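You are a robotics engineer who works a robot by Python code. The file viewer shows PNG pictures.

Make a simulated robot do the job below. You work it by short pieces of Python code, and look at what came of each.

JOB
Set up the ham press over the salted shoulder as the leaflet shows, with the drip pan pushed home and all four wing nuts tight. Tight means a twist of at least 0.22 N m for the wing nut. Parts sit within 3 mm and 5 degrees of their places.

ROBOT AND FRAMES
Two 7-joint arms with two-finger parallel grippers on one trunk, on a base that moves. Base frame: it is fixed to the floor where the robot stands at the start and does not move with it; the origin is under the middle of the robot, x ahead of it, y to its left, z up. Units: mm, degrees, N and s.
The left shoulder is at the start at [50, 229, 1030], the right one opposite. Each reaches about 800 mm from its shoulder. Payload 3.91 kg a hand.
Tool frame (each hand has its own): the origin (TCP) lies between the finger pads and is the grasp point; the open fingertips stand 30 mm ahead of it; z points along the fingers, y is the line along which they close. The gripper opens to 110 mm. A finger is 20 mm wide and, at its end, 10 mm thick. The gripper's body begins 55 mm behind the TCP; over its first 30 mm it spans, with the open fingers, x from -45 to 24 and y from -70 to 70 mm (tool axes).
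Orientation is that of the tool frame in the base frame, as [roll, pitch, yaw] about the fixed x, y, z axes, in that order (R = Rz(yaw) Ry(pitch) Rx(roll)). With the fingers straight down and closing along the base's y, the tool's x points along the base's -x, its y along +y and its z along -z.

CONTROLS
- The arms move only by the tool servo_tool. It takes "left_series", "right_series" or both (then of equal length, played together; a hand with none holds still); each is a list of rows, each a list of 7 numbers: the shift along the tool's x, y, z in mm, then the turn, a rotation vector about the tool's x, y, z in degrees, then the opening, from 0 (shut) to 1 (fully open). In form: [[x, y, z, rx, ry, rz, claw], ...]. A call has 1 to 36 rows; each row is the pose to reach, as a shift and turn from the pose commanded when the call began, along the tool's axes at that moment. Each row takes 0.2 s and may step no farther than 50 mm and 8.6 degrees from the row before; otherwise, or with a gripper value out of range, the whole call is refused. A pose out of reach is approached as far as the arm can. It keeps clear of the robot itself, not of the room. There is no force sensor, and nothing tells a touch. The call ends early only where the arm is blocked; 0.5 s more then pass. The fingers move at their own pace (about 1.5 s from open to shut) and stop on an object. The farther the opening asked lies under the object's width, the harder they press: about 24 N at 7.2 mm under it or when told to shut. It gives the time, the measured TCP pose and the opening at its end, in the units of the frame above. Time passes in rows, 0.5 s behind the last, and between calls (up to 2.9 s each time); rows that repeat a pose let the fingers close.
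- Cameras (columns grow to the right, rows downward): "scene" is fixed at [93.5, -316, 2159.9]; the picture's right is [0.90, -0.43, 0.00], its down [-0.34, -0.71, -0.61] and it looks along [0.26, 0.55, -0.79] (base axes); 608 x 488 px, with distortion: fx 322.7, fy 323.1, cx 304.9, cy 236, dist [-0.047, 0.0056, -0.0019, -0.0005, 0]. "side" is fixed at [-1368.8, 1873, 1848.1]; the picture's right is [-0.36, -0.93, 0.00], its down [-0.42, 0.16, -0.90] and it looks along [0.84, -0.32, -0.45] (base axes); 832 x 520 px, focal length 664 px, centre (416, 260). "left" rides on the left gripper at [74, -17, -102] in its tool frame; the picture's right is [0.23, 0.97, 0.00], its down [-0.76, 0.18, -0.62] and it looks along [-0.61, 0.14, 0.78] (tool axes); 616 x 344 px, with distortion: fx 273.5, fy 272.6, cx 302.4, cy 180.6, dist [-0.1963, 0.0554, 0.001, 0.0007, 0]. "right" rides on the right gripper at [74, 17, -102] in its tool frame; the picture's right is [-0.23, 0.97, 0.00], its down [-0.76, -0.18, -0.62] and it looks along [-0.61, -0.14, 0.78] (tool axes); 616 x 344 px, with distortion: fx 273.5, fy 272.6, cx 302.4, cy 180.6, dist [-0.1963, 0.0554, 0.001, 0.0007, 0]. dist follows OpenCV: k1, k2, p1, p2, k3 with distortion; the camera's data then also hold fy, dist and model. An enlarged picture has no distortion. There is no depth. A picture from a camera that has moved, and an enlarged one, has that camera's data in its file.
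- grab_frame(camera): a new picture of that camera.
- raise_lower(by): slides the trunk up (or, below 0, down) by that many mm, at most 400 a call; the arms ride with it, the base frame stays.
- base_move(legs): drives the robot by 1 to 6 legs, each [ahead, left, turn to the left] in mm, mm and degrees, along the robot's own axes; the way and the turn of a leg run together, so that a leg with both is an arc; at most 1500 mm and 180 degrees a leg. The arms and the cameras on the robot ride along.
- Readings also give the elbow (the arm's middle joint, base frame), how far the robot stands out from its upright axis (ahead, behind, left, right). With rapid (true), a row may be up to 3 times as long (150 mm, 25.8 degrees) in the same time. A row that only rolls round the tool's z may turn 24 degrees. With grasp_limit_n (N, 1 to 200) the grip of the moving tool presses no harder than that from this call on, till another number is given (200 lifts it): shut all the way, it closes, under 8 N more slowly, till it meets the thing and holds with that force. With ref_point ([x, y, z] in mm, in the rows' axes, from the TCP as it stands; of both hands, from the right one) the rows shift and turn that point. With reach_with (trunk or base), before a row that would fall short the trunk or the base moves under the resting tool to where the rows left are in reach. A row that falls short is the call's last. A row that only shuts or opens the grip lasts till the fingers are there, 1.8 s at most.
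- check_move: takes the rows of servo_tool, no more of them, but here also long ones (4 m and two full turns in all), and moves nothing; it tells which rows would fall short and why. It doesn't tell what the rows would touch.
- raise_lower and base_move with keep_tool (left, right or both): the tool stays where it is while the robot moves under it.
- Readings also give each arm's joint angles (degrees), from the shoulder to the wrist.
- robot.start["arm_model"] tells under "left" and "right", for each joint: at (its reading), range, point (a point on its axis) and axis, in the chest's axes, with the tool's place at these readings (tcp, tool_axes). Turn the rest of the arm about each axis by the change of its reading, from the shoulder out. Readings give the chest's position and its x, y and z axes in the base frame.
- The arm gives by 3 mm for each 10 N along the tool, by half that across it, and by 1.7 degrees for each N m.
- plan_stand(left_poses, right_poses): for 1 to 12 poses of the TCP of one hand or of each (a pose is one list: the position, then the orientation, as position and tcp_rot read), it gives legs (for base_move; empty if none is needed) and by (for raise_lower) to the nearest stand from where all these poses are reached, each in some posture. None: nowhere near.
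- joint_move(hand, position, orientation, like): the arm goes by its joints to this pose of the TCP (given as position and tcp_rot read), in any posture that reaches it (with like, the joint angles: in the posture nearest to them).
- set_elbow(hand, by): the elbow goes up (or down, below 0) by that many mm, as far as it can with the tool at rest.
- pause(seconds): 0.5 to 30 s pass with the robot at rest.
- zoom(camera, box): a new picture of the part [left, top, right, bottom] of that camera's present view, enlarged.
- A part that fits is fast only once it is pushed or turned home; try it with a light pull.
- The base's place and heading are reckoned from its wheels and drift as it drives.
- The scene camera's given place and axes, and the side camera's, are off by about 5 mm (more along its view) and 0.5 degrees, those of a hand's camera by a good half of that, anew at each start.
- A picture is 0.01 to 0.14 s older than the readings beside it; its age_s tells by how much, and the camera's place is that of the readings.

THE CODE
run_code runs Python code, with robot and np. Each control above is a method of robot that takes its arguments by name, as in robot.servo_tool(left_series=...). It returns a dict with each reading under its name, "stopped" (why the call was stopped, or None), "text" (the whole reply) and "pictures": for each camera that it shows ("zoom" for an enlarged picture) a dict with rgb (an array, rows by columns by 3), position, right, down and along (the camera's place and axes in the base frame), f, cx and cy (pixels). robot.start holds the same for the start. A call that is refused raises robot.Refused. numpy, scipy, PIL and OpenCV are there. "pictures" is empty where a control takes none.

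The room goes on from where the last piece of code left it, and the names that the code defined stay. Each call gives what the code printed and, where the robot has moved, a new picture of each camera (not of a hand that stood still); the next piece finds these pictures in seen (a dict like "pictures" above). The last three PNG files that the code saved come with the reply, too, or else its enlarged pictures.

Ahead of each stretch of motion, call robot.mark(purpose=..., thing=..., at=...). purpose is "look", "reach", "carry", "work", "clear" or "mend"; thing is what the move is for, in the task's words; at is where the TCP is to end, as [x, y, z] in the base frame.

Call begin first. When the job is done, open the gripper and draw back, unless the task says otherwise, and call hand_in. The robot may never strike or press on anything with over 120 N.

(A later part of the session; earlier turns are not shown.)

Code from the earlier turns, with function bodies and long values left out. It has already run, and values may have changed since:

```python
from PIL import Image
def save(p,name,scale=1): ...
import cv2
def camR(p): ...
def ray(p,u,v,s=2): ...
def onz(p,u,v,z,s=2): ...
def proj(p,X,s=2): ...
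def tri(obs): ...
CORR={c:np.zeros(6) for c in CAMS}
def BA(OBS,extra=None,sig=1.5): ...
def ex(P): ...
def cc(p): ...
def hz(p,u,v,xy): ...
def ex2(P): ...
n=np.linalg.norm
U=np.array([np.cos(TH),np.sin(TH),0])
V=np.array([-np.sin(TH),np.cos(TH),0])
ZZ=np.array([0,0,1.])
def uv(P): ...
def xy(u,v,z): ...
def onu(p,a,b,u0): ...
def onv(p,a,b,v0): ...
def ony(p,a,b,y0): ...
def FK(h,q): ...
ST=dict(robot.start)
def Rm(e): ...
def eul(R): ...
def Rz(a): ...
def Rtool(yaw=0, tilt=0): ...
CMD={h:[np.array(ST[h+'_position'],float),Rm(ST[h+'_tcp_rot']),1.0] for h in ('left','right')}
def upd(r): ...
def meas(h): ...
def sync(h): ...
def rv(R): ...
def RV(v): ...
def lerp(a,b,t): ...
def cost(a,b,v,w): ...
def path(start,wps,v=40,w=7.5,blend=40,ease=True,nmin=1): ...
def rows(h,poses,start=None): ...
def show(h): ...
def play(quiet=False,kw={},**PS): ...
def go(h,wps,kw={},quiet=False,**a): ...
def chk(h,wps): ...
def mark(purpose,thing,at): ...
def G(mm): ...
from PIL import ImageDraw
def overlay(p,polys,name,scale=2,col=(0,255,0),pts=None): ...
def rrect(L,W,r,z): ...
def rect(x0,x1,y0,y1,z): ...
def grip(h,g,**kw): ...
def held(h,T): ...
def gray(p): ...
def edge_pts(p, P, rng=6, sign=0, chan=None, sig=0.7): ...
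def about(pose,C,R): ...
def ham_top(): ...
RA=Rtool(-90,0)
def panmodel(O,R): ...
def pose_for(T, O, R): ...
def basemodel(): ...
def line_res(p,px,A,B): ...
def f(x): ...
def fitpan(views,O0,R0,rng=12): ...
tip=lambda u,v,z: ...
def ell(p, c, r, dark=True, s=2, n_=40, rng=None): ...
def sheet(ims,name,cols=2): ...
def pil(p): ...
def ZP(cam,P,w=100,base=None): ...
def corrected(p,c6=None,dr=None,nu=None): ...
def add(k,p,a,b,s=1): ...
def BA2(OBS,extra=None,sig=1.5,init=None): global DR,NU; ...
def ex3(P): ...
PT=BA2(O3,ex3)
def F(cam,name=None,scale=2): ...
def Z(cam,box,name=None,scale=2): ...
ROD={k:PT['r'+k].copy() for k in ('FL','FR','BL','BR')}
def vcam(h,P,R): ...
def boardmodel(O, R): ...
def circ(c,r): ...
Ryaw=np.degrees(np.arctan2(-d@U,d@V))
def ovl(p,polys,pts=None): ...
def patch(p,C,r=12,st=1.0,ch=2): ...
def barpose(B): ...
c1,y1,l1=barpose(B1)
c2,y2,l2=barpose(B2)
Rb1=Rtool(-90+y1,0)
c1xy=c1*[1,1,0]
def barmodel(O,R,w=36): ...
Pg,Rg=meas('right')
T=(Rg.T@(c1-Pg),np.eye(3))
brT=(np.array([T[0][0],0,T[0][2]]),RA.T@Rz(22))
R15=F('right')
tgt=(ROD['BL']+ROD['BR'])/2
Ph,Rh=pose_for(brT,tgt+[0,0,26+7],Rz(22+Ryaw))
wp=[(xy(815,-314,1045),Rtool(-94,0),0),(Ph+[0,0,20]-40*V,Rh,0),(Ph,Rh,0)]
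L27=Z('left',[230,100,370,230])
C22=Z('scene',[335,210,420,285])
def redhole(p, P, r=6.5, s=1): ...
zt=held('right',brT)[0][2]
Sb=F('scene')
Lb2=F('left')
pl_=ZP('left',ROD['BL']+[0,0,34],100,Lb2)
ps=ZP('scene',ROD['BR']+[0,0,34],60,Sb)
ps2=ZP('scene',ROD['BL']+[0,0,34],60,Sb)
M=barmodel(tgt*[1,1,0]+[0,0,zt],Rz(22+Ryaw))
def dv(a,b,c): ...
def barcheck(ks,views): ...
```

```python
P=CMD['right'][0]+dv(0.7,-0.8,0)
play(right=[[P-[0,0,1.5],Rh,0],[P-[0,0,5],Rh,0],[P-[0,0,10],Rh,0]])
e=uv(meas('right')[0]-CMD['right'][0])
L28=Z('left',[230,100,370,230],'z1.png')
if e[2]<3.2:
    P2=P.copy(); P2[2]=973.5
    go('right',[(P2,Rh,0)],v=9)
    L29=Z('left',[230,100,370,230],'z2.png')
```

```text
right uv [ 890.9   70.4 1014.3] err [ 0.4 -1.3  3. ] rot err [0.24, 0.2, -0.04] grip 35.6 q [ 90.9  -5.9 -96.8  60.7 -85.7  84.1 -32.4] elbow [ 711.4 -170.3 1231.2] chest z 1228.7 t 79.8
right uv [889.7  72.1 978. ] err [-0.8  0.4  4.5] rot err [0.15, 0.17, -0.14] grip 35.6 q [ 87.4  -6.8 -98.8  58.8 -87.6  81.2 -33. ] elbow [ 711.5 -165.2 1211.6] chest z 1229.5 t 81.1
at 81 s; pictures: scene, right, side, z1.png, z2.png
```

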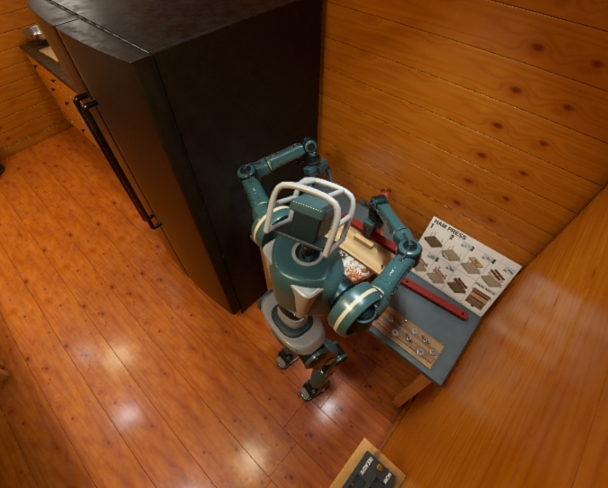

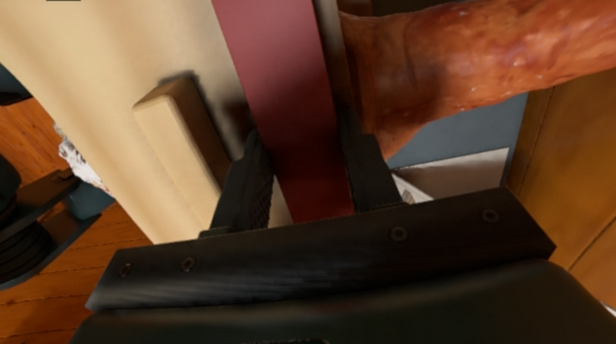

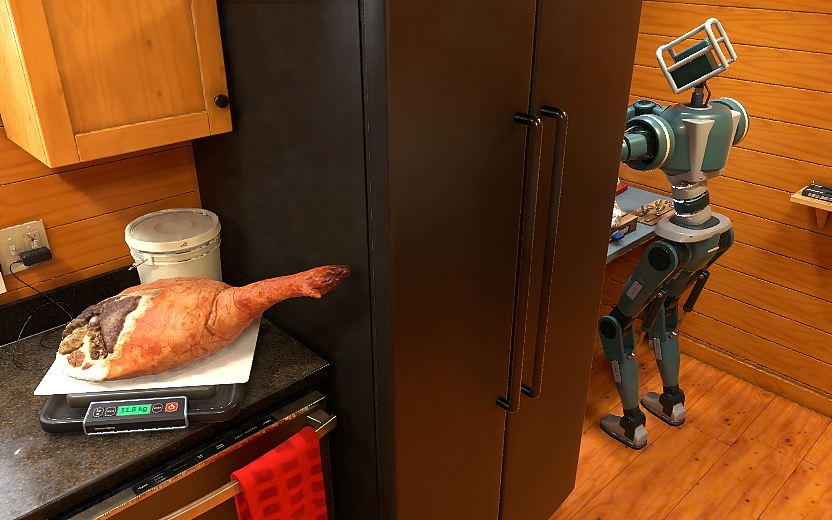

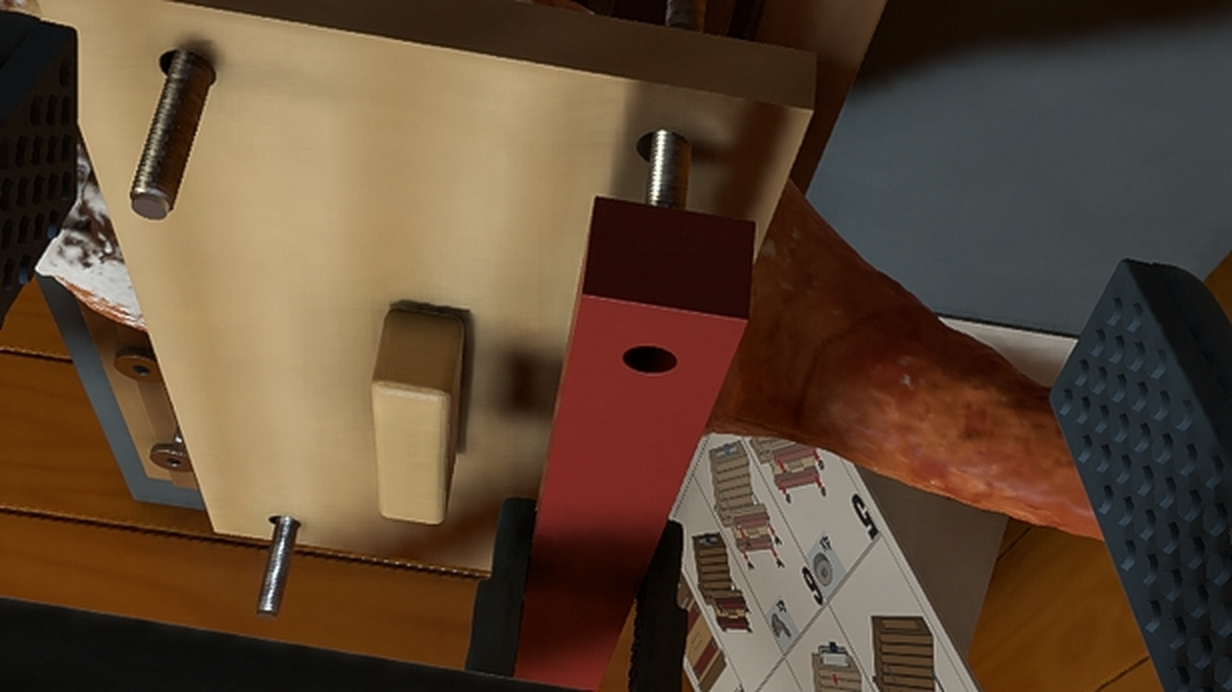

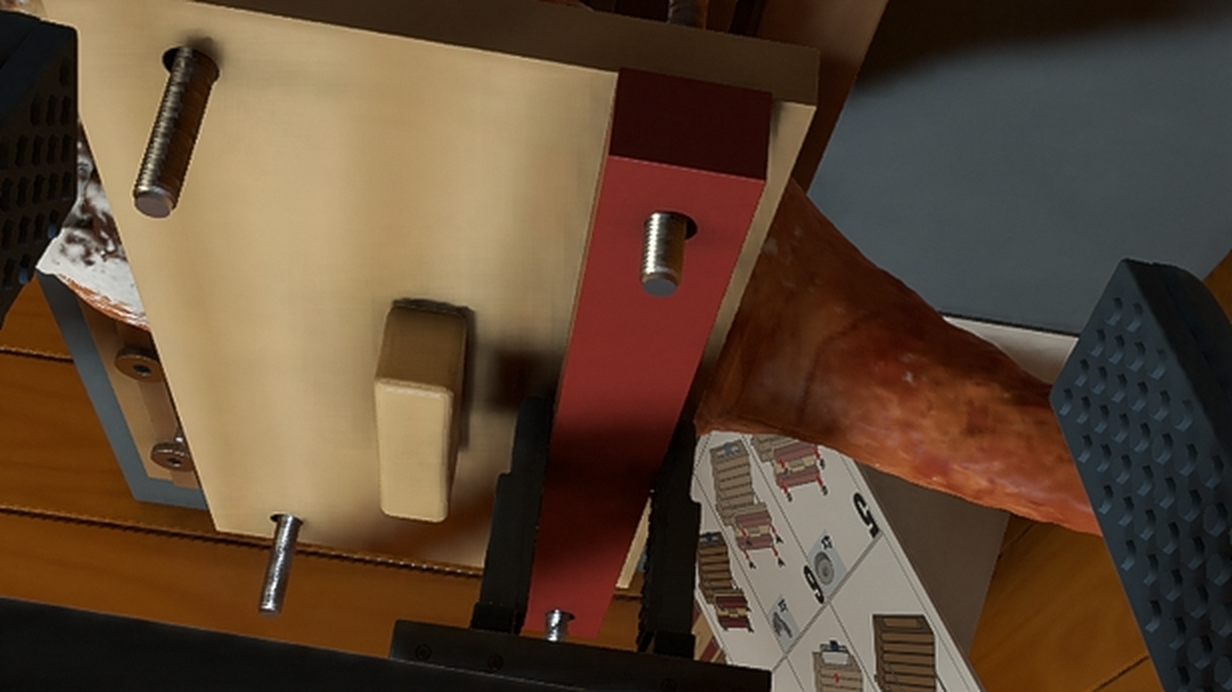

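```python
mark('clear','bar',CMD['right'][0]+[0,0,70])
play(right=[[CMD['right'][0]+[0,0,2],Rh,G(47)]])
Rb2_=Rtool(-90+y2,0); c2xy=c2*[1,1,0]
mark('reach','second bar',c2xy+[0,0,795])
wp=[(CMD['right'][0]+[0,0,75],Rh,G(48)),(xy(885,-260,1045),Rb2_,G(58)),(c2xy+[0,0,920],Rb2_,G(58)),(c2xy+[0,0,845],Rb2_,G(58))]
chk('right',wp+[(c2xy+[0,0,795],Rb2_,G(58))])
go('right',wp,v=40,blend=45)
R16=F('right'); overlay(R16,barmodel(c2,Rz(22+y2)),'z1.png')
C23=Z('scene',[385,265,475,345]); overlay(C23,barmodel(c2,Rz(22+y2)),'z2.png')
L30=Z('left',[190,80,350,230]); overlay(L30,barmodel(tgt*[1,1,0]+[0,0,967],Rz(22+Ryaw))+[circ(ROD[k],4) for k in ROD],'z3.png')
```

```text
right uv [889.6  72.6 975.7] err [-0.9  0.9  0.2] rot err [0.15, 0.17, -0.04] grip 46.5 q [ 87.2  -7.  -99.   58.6 -87.7  81.  -33.1] elbow [ 711.4 -164.6 1210.3] chest z 1229.2 t 81.8
every row is in reach
right uv [ 900.1 -318.9  845.2] err [-2.1  1.1  0.2] rot err [-0.0, 0.0, -0.27] grip 57.9 q [  74.    33.8 -100.1   55.8  -90.6   66.9  -80.5] elbow [ 630.2 -366.8 1156.6] chest z 1231.6 t 85.6
at 86 s; pictures: scene, right, side, z1.png, z2.png, z3.png
```

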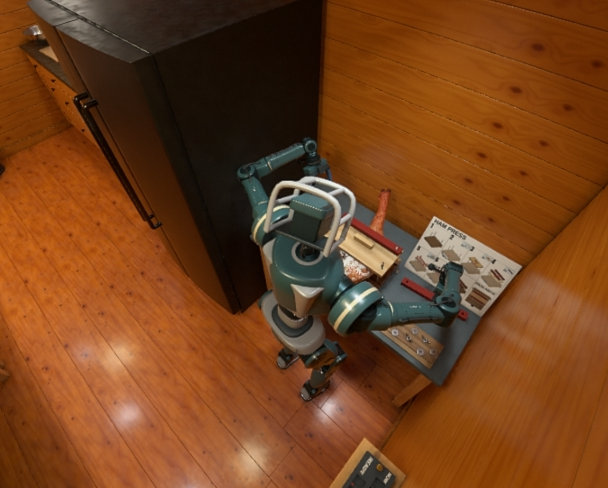

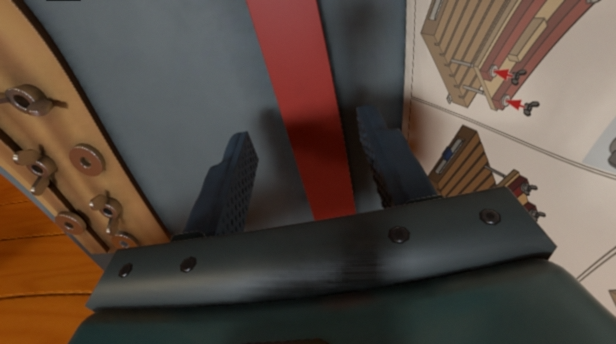

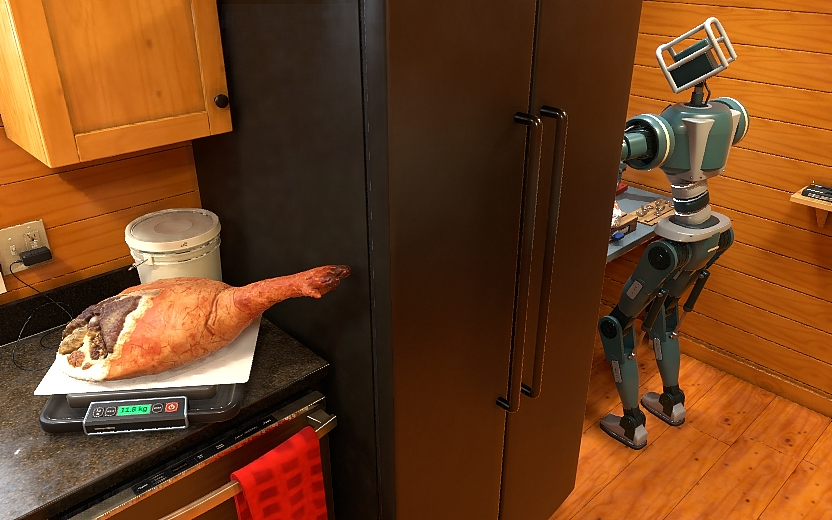

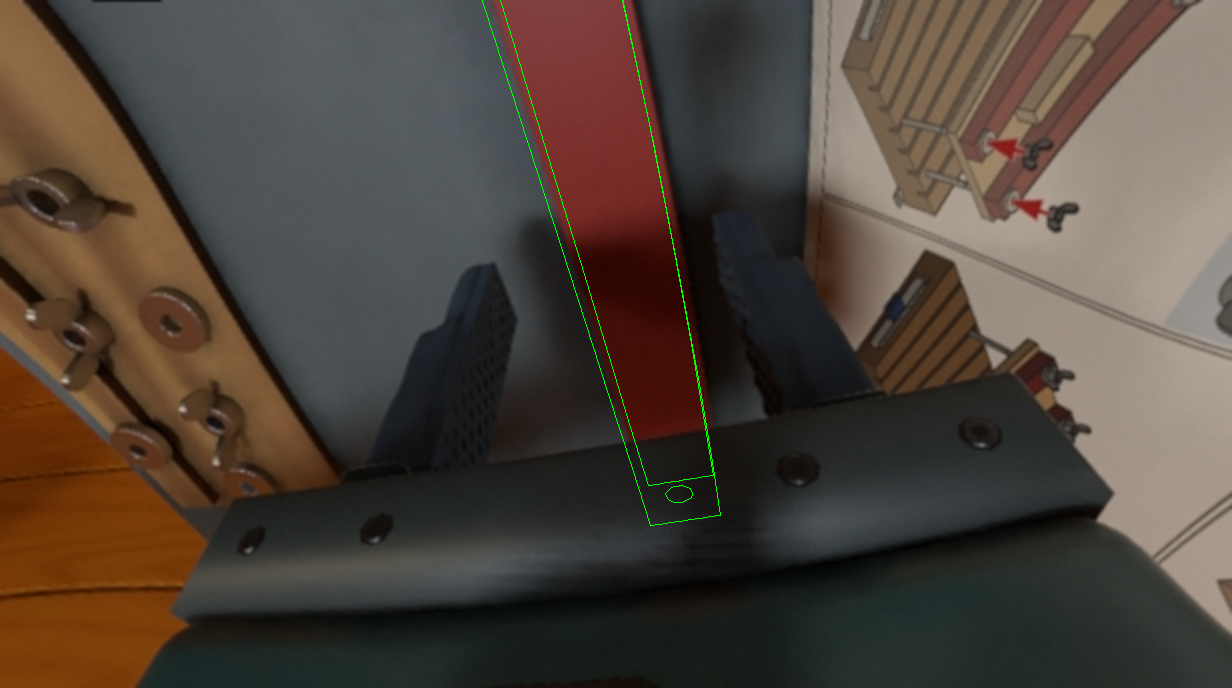

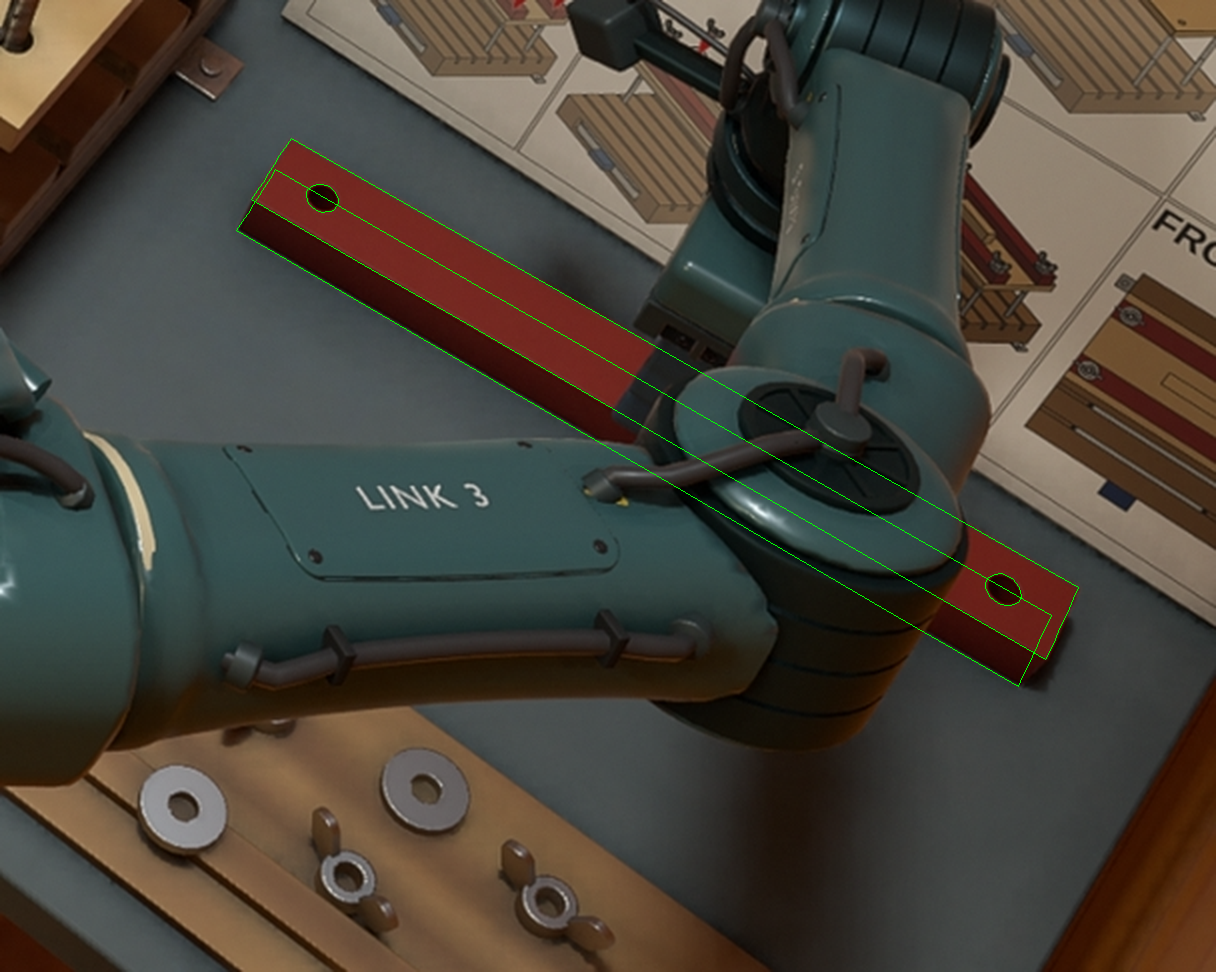

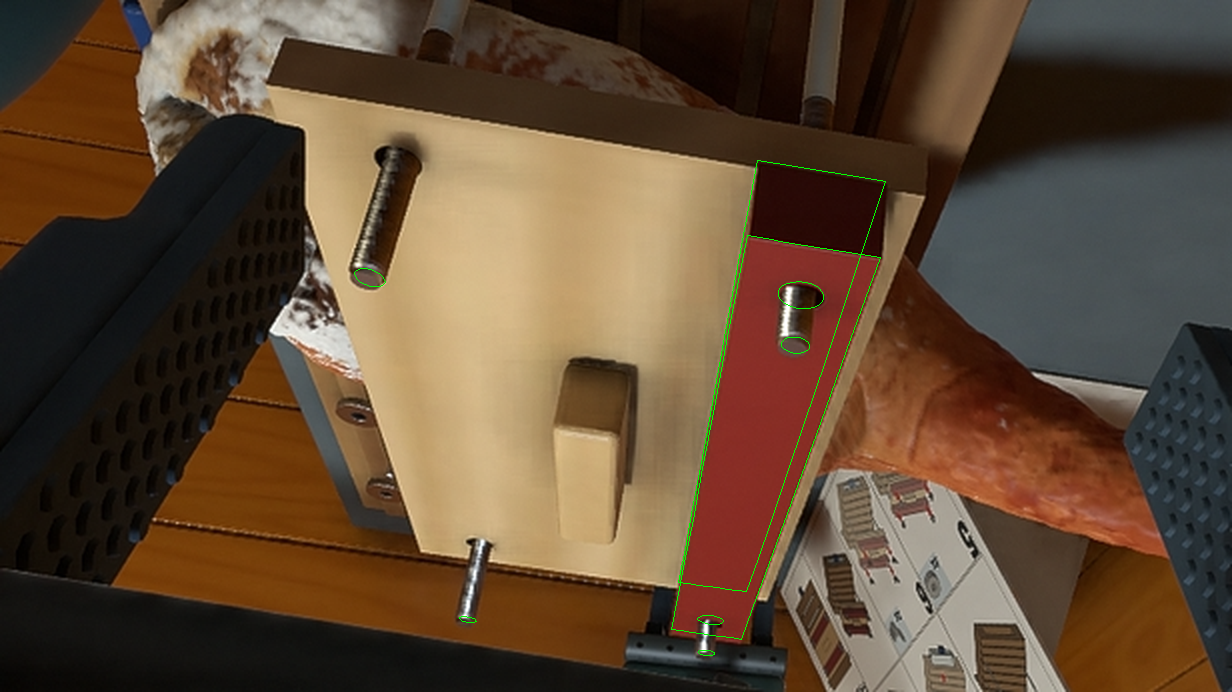

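```python
CMD['right'][0]=meas('right')[0]
go('right',[(c2xy+1.5*U+[0,0,795.5],Rb2_,G(56))],v=20)
grip('right',0)
Pg,Rg=meas('right'); T=Rg.T@(c2-Pg); print(T)
brT=(np.array([T[0],0,T[2]]),RA.T@Rz(22))
tgt=(ROD['FL']+ROD['FR'])/2
Ph,Rh=pose_for(brT,tgt+[0,0,26+4],Rz(22+Ryaw)); Ph=Ph+1.5*U; print(uv(Ph))
mark('carry','second bar',Ph-[0,0,47])
CMD['right'][0]=Pg
wp=[(xy(865,-320,1045),Rtool(-88,0),0),(xy(790,-170,1050),Rh,0),(Ph+[0,0,20]-35*V,Rh,0),(Ph,Rh,0)]
chk('right',wp)
go('right',wp,v=38,blend=45)
zt=held('right',brT)[0][2]
M=barmodel(tgt*[1,1,0]+[0,0,zt],Rz(22+Ryaw))+[circ(ROD[k],4) for k in ROD]
L27=Z('left',[170,90,330,220]); overlay(L27,M,'z1.png')
C22=Z('scene',[320,215,405,290]); overlay(C22,M,'z2.png')
```

```text
right uv [ 904.8 -321.4  797. ] err [ 1.1 -1.5  1.5] rot err [0.04, 0.13, -0.17] grip 56.1 q [ 68.4  27.8 -99.3  43.9 -89.6  63.  -86.3] elbow [ 641.4 -341.7 1123.7] chest z 1231.6 t 86.7
right uv [ 904.6 -321.3  797. ] err [ 1.  -1.3  1.5] rot err [-0.05, 0.09, -0.17] grip 35.5 q [ 68.4  27.8 -99.4  43.9 -89.6  63.  -86.3] elbow [ 641.4 -341.7 1123.7] chest z 1231.6 t 87.5
[ 1.5 -2.3 11.3]
[ 772.8   69.7 1025.2]
every row is in reach
right uv [ 774.9   71.8 1023.8] err [ 2.1  2.2 -1.4] rot err [0.09, 0.04, -0.34] grip 35.5 q [ 94.2   3.2 -97.6  93.7 -86.3  82.3  -8.6] elbow [ 706.7 -218.9 1249.1] chest z 1231.7 t 91.7
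at 92 s; pictures: scene, right, side, z1.png, z2.png
```

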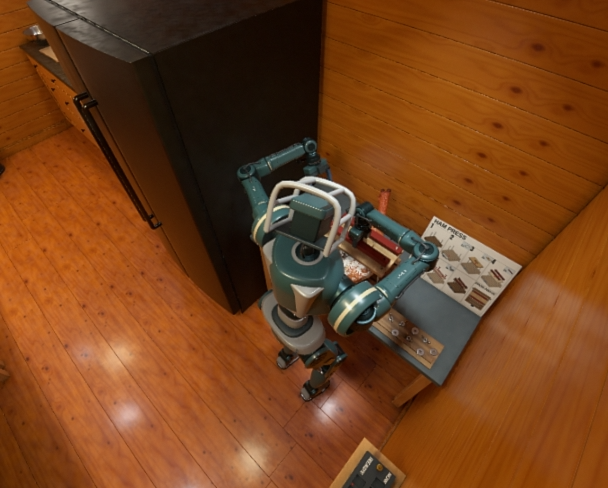

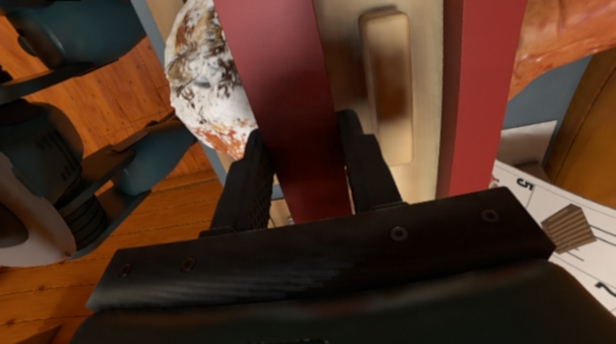

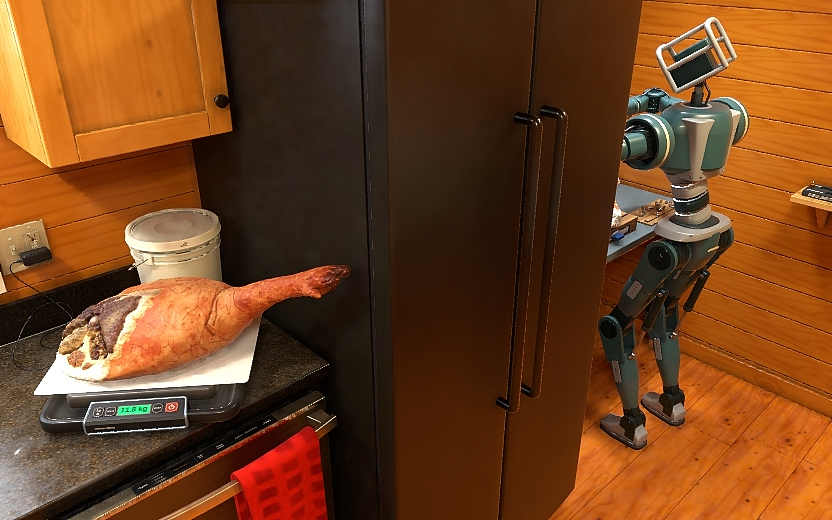

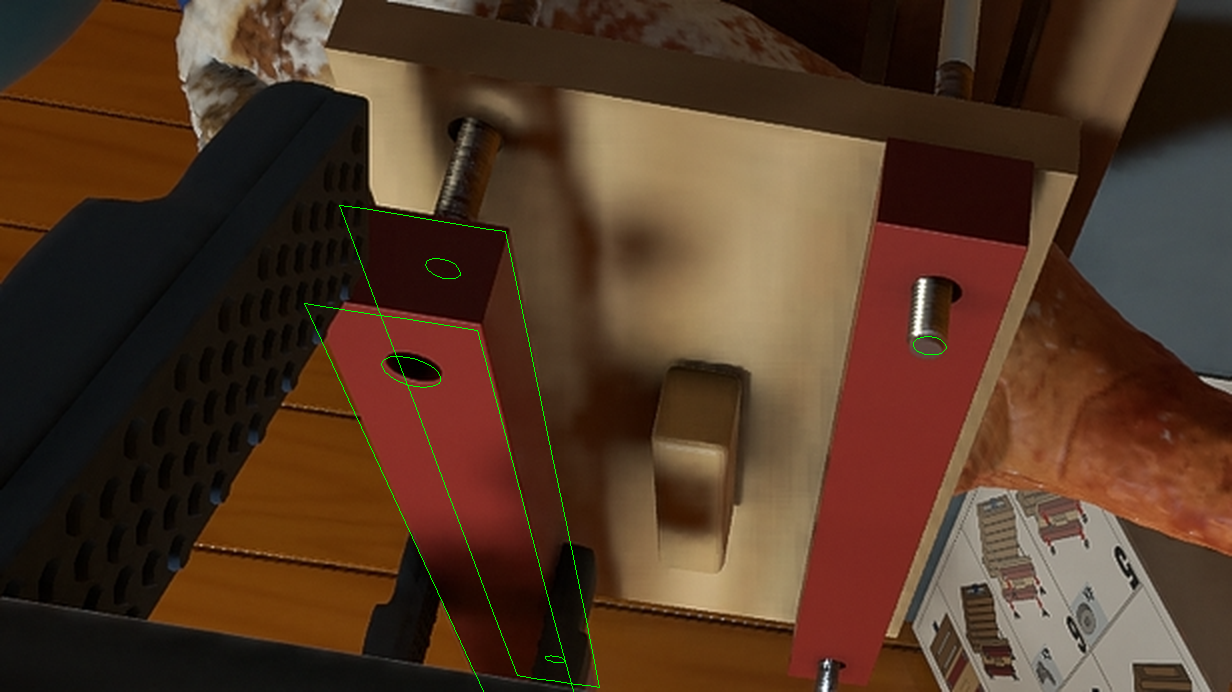

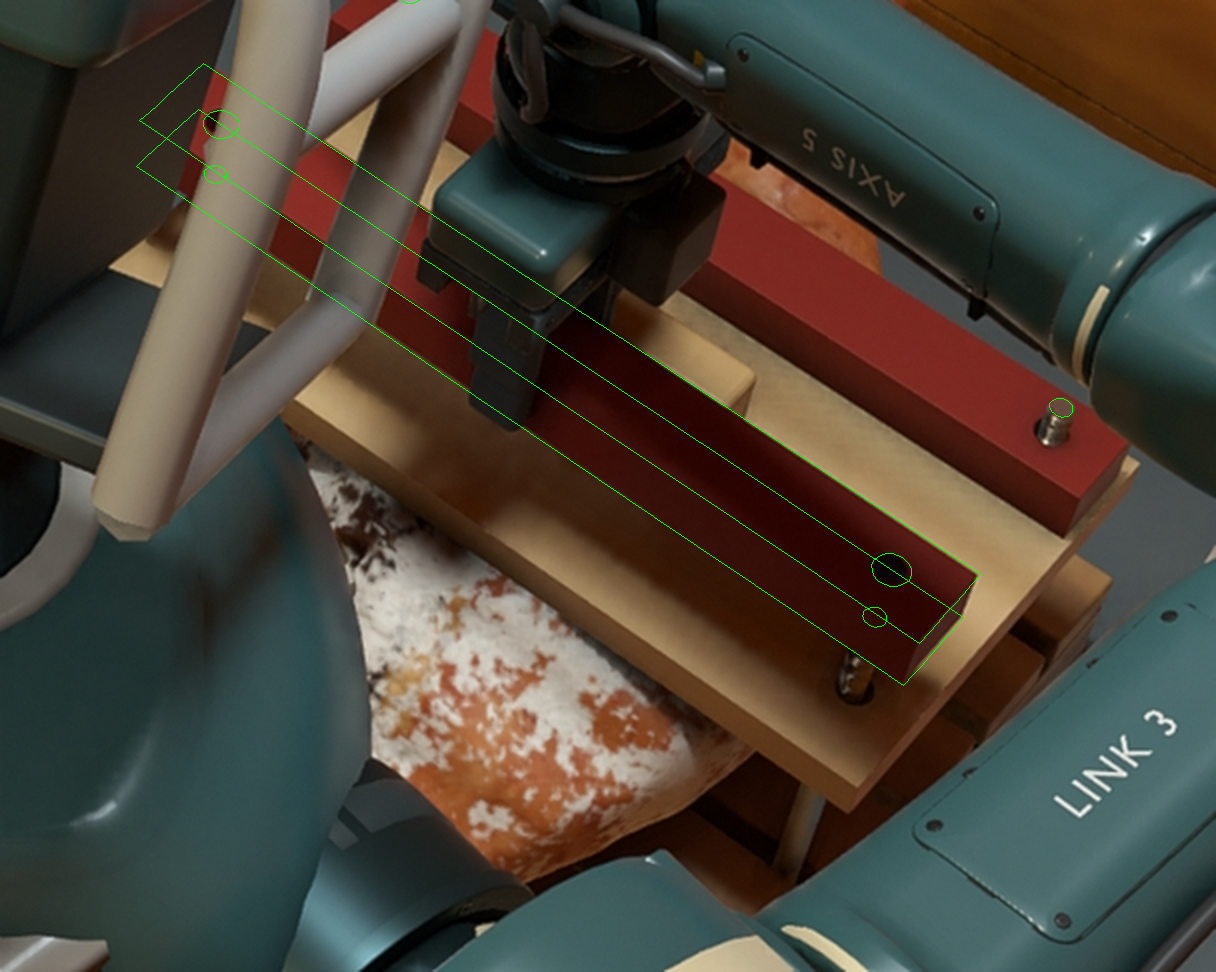

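```python
o=barcheck(None,(('left','FL'),('scene','FR')))
e=(o[0][1]+o[1][1])/2
if abs(o[0][1][0]-o[1][1][0])<1.6 and n(e[:2])<2.0:
    P=CMD['right'][0]-dv(e[0],e[1],0)*0.8
    play(right=[[P-[0,0,1],Rh,0],[P-[0,0,4],Rh,0],[P-[0,0,9],Rh,0]])
    e=uv(meas('right')[0]-CMD['right'][0])
    if e[2]<1.5:
        P2=P.copy(); P2[2]=977.0
        go('right',[(P2,Rh,0)],v=9)
    L29=Z('left',[170,90,330,220],'z2.png')
```

```text
left FL [ 5.9 13.7] [ 1.   2.6 28.6]
scene FR [ 9.6 12. ] [-0.5  1.  28.6]
right uv [ 773.5   68.  1015.4] err [ 0.9 -0.3 -0.8] rot err [0.24, 0.2, -0.14] grip 35.5 q [ 93.4   3.7 -98.3  93.9 -86.9  81.6  -9. ] elbow [ 707.4 -225.1 1250.6] chest z 1231.8 t 92.7
right uv [772.9  68.4 978.5] err [0.3 0.1 1.5] rot err [0.15, 0.17, -0.24] grip 35.5 q [  90.     2.9 -101.3   92.7  -90.4   78.7   -8.9] elbow [ 711.  -219.9 1232.3] chest z 1231.3 t 94.1
at 94 s; pictures: scene, right, side, z2.png
```

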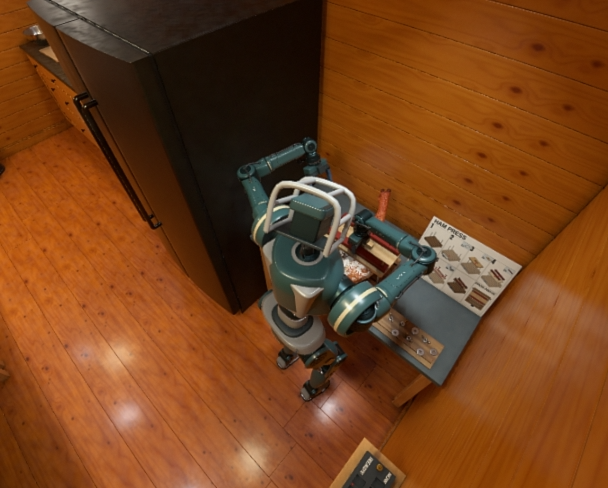

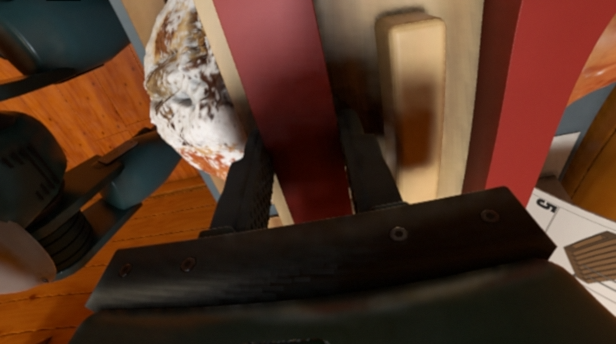

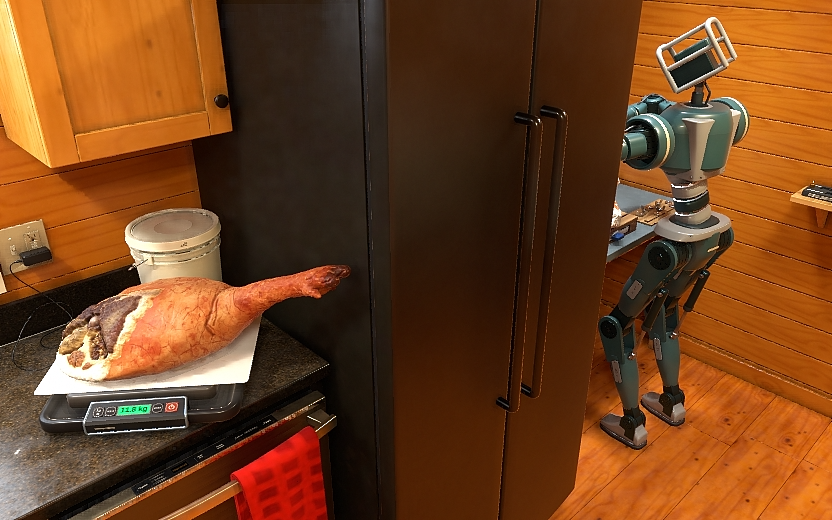

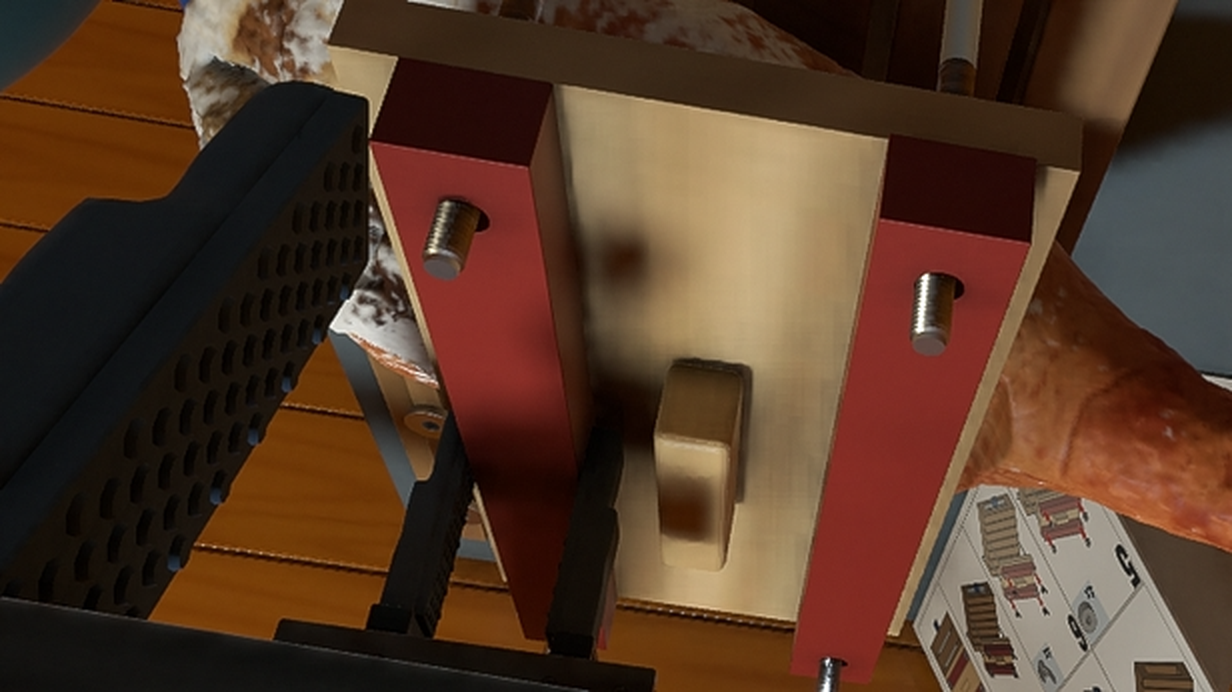

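```python
mark('clear','second bar',CMD['right'][0]+[0,0,70])
play(right=[[CMD['right'][0]+[0,0,1],Rh,G(47)]])
RW=Rtool(-90,-15); zW=RW@ZZ
W3=PT['W3']; PW3=W3+[0,0,-6.5]-30*zW+1.0*U
mark('reach','washer',PW3)
wp=[(CMD['right'][0]+[0,0,70],Rh,G(48)),(xy(720,-230,1040),Rtool(-90,-5),G(54)),(PW3+[0,0,130],RW,G(54)),(PW3+[0,0,42],RW,G(54))]
Rpl=Rtool(-135,-15); Ppl=ROD['BL']+[0,0,4]-30*(Rpl@ZZ)
chk('right',wp+[(PW3,RW,G(54)),(PW3+[0,0,100],RW,0),(xy(720,-200,1050),Rtool(-105,-15),0),(Ppl+[0,0,30],Rpl,0),(Ppl-[0,0,20],Rpl,0)])
go('right',wp,v=40,blend=45)
R17=F('right','z1.png')
def washermodel(c,R=np.eye(3)): return [np.array(c)+p@R.T for p in (circ([0,0,0],19),circ([0,0,0],5.5),circ([0,0,-7],19))]
R18=ZP('right',W3,130,R17); overlay(R18,washermodel(W3),'z2.png')
C24=Z('scene',[365,295,455,378],'z3.png')
```

```text
right uv [772.6  68.2 977.4] err [ 0.  -0.  -0.6] rot err [0.15, 0.17, -0.14] grip 46.5 q [  89.9    3.  -101.5   92.8  -90.6   78.5   -8.8] elbow [ 705.8 -218.2 1225.9] chest z 1231.0 t 94.7
every row is in reach
right uv [ 634.3 -409.4  843.6] err [ 0.3  0.6 -2.3] rot err [-0.06, -0.13, -0.43] grip 54.5 q [  73.1   84.5 -110.9  100.8  -81.5   52.   -90.3] elbow [ 394.4 -482.1 1208.8] chest z 1230.7 t 98.8
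at 99 s; pictures: scene, right, side, z1.png, z2.png, z3.png
```

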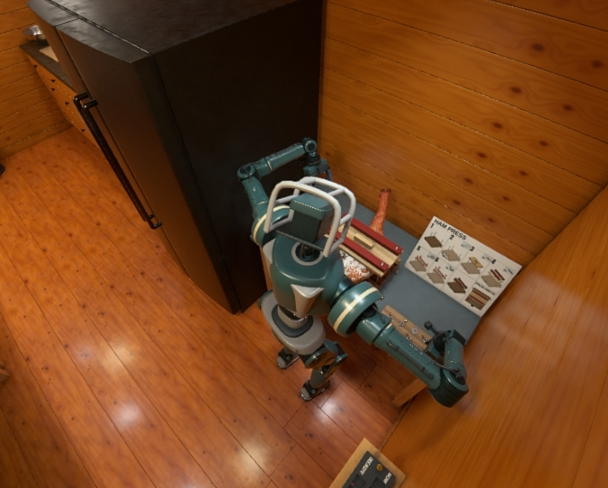

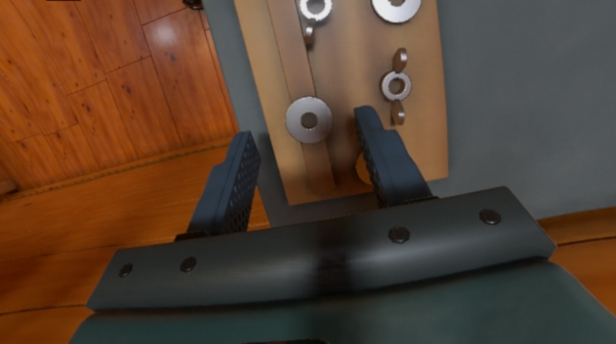

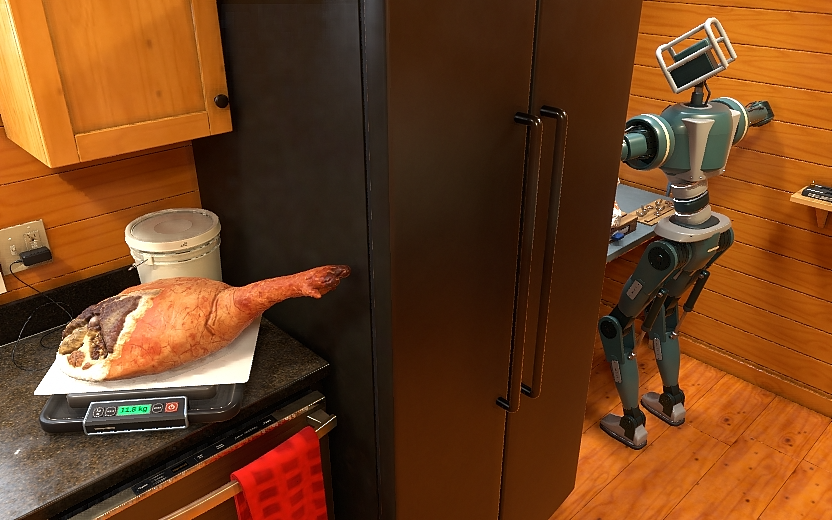

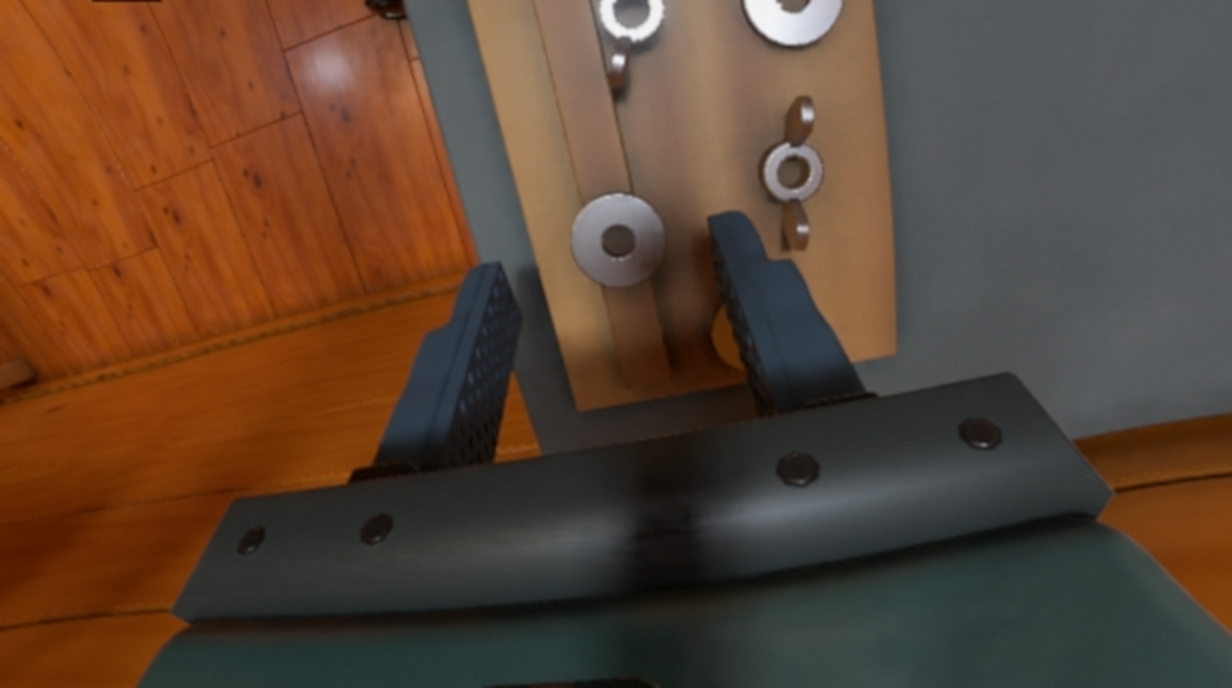

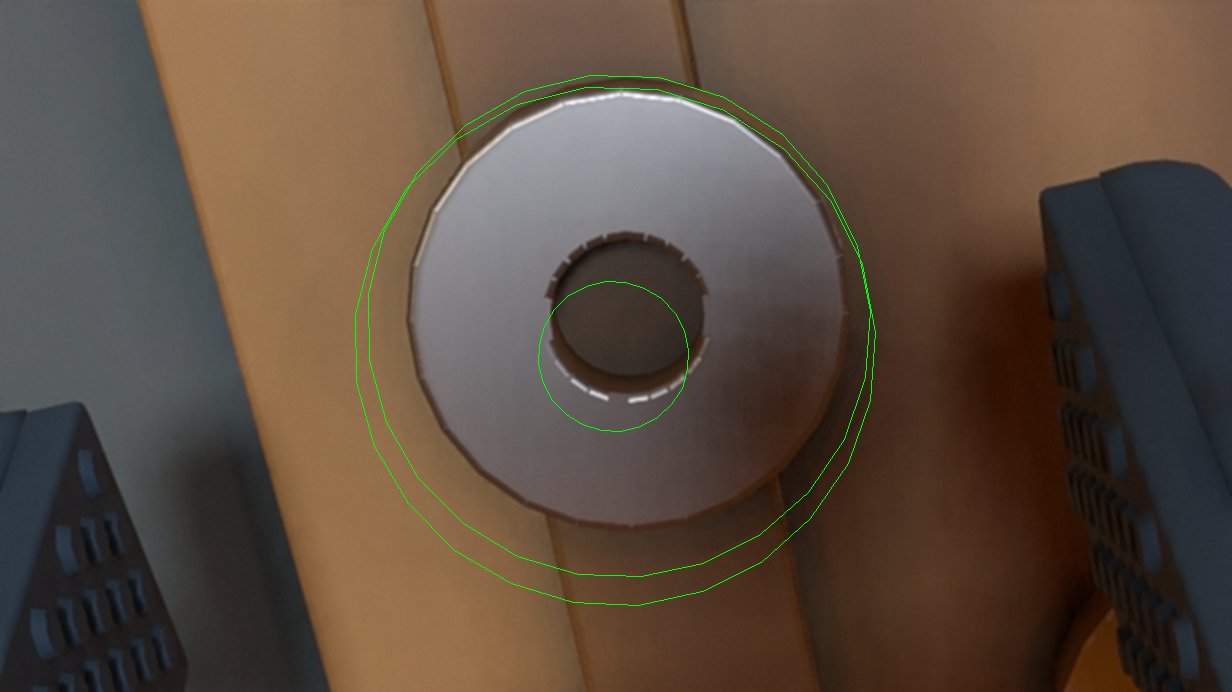

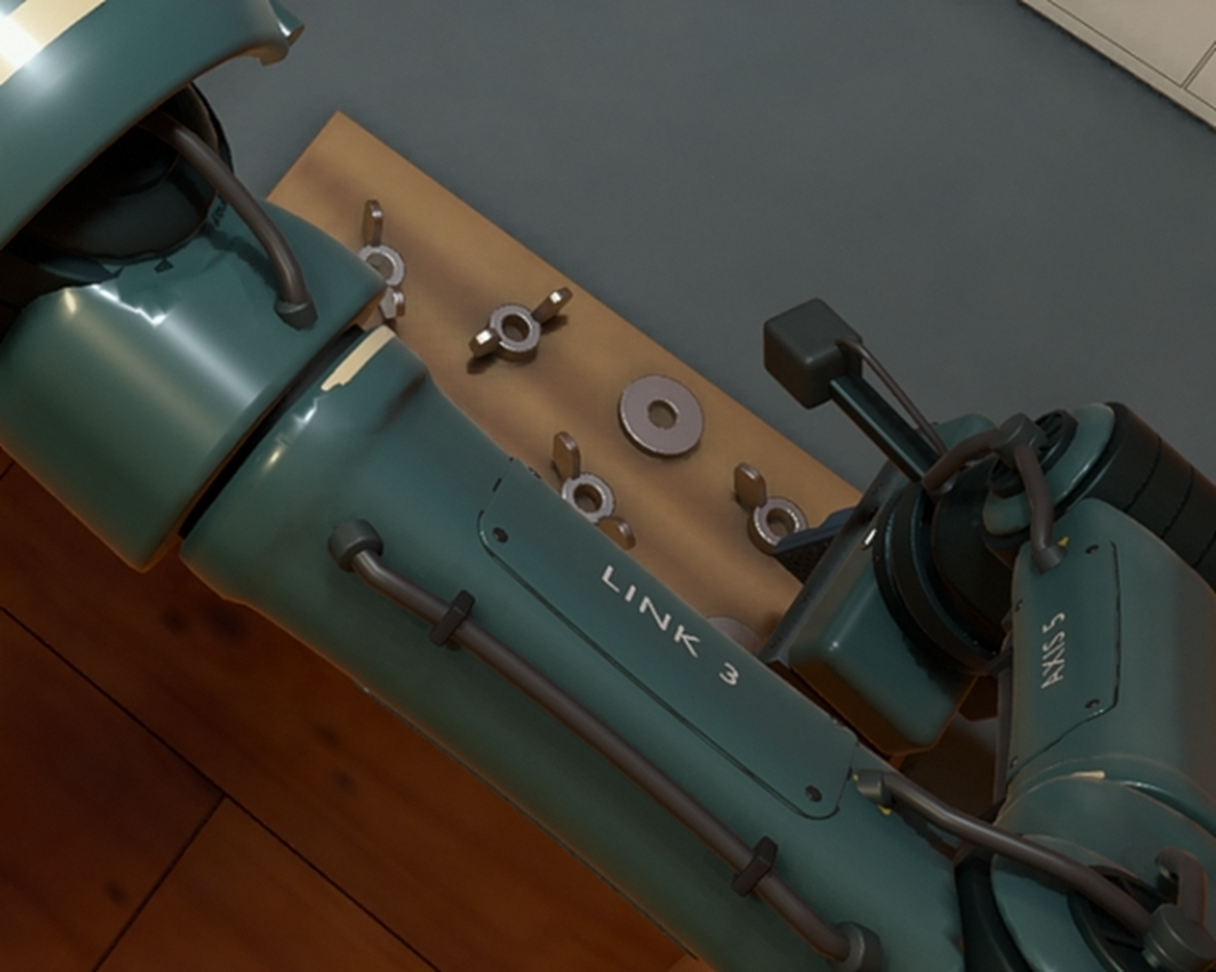

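```python
def nomR(h):
    s=17. if h=='right' else -17.; al=np.array([-74,-s,95.4]); al/=n(al); rt=np.array([-s,74,0.]); rt/=n(rt); return np.array([rt,np.cross(al,rt),al]).T
NOMP={'right':np.array([74,17,-102.]),'left':np.array([74,-17,-102.])}
def toolpose(p):
    R=camR(p)@nomR(p['cam']).T; return p['position']-R@NOMP[p['cam']],R
for h,p in (('right',R17),('left',F('left'))):
    P,R=toolpose(p); Pm,Rm_=meas(h); print(h,uv(P),uv(Pm),np.round(rv(R@Rm_.T),2).tolist())
TC={h:CORR[h].copy() for h in NOMP}
def tcam(p,c6=None):
    h=p['cam']; c6=TC[h] if c6 is None else c6; q=dict(p); R=nomR(h); q['position']=NOMP[h]+R@c6[:3]; q['right'],q['down'],q['along']=(R@RV(c6[3:])).T; return q
def padmodel(w): return [np.array([[10,s*w/2,-10],[10,s*w/2,30],[-10,s*w/2,30],[-10,s*w/2,-10]],float) for s in (1,-1)]
def overlay_t(p,polys,name,scale=2):
    im=pil(p); im=im.resize((im.width*scale,im.height*scale),Image.LANCZOS); im=im.point(lambda x:int(255*(x/255)**.6)); d=ImageDraw.Draw(im); q=tcam(p)
    for P in polys:
        P=np.array(P)
        if len(P)<12: P=np.concatenate([np.linspace(P[i],P[i+1],8) for i in range(len(P)-1)])
        d.line([tuple(a) for a in proj(q,P,scale)],fill=(0,255,0),width=1)
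    im.save(name)
FR1=Z('right',[220,95,400,195]); overlay_t(FR1,padmodel(ST['right_grip_width']),'z1.png')
FL1=Z('left',[150,90,450,230]); overlay_t(FL1,padmodel(ST['left_grip_width']),'z2.png')
NZ=ZP('right',PT['N4'],100,R17); save(NZ,'z3.png',2)
print(ST['right_grip_width'],ST['left_grip_width'])
```

```text
right [ 633.  -409.1  845. ] [ 634.3 -409.4  843.6] [-0.16, 0.05, -0.18]
left [ 870.2  374.6 1101.6] [ 870.   374.6 1102.3] [0.14, 0.05, 0.21]
54.5 109.1
at 99 s; pictures: z1.png, z2.png, z3.png
```

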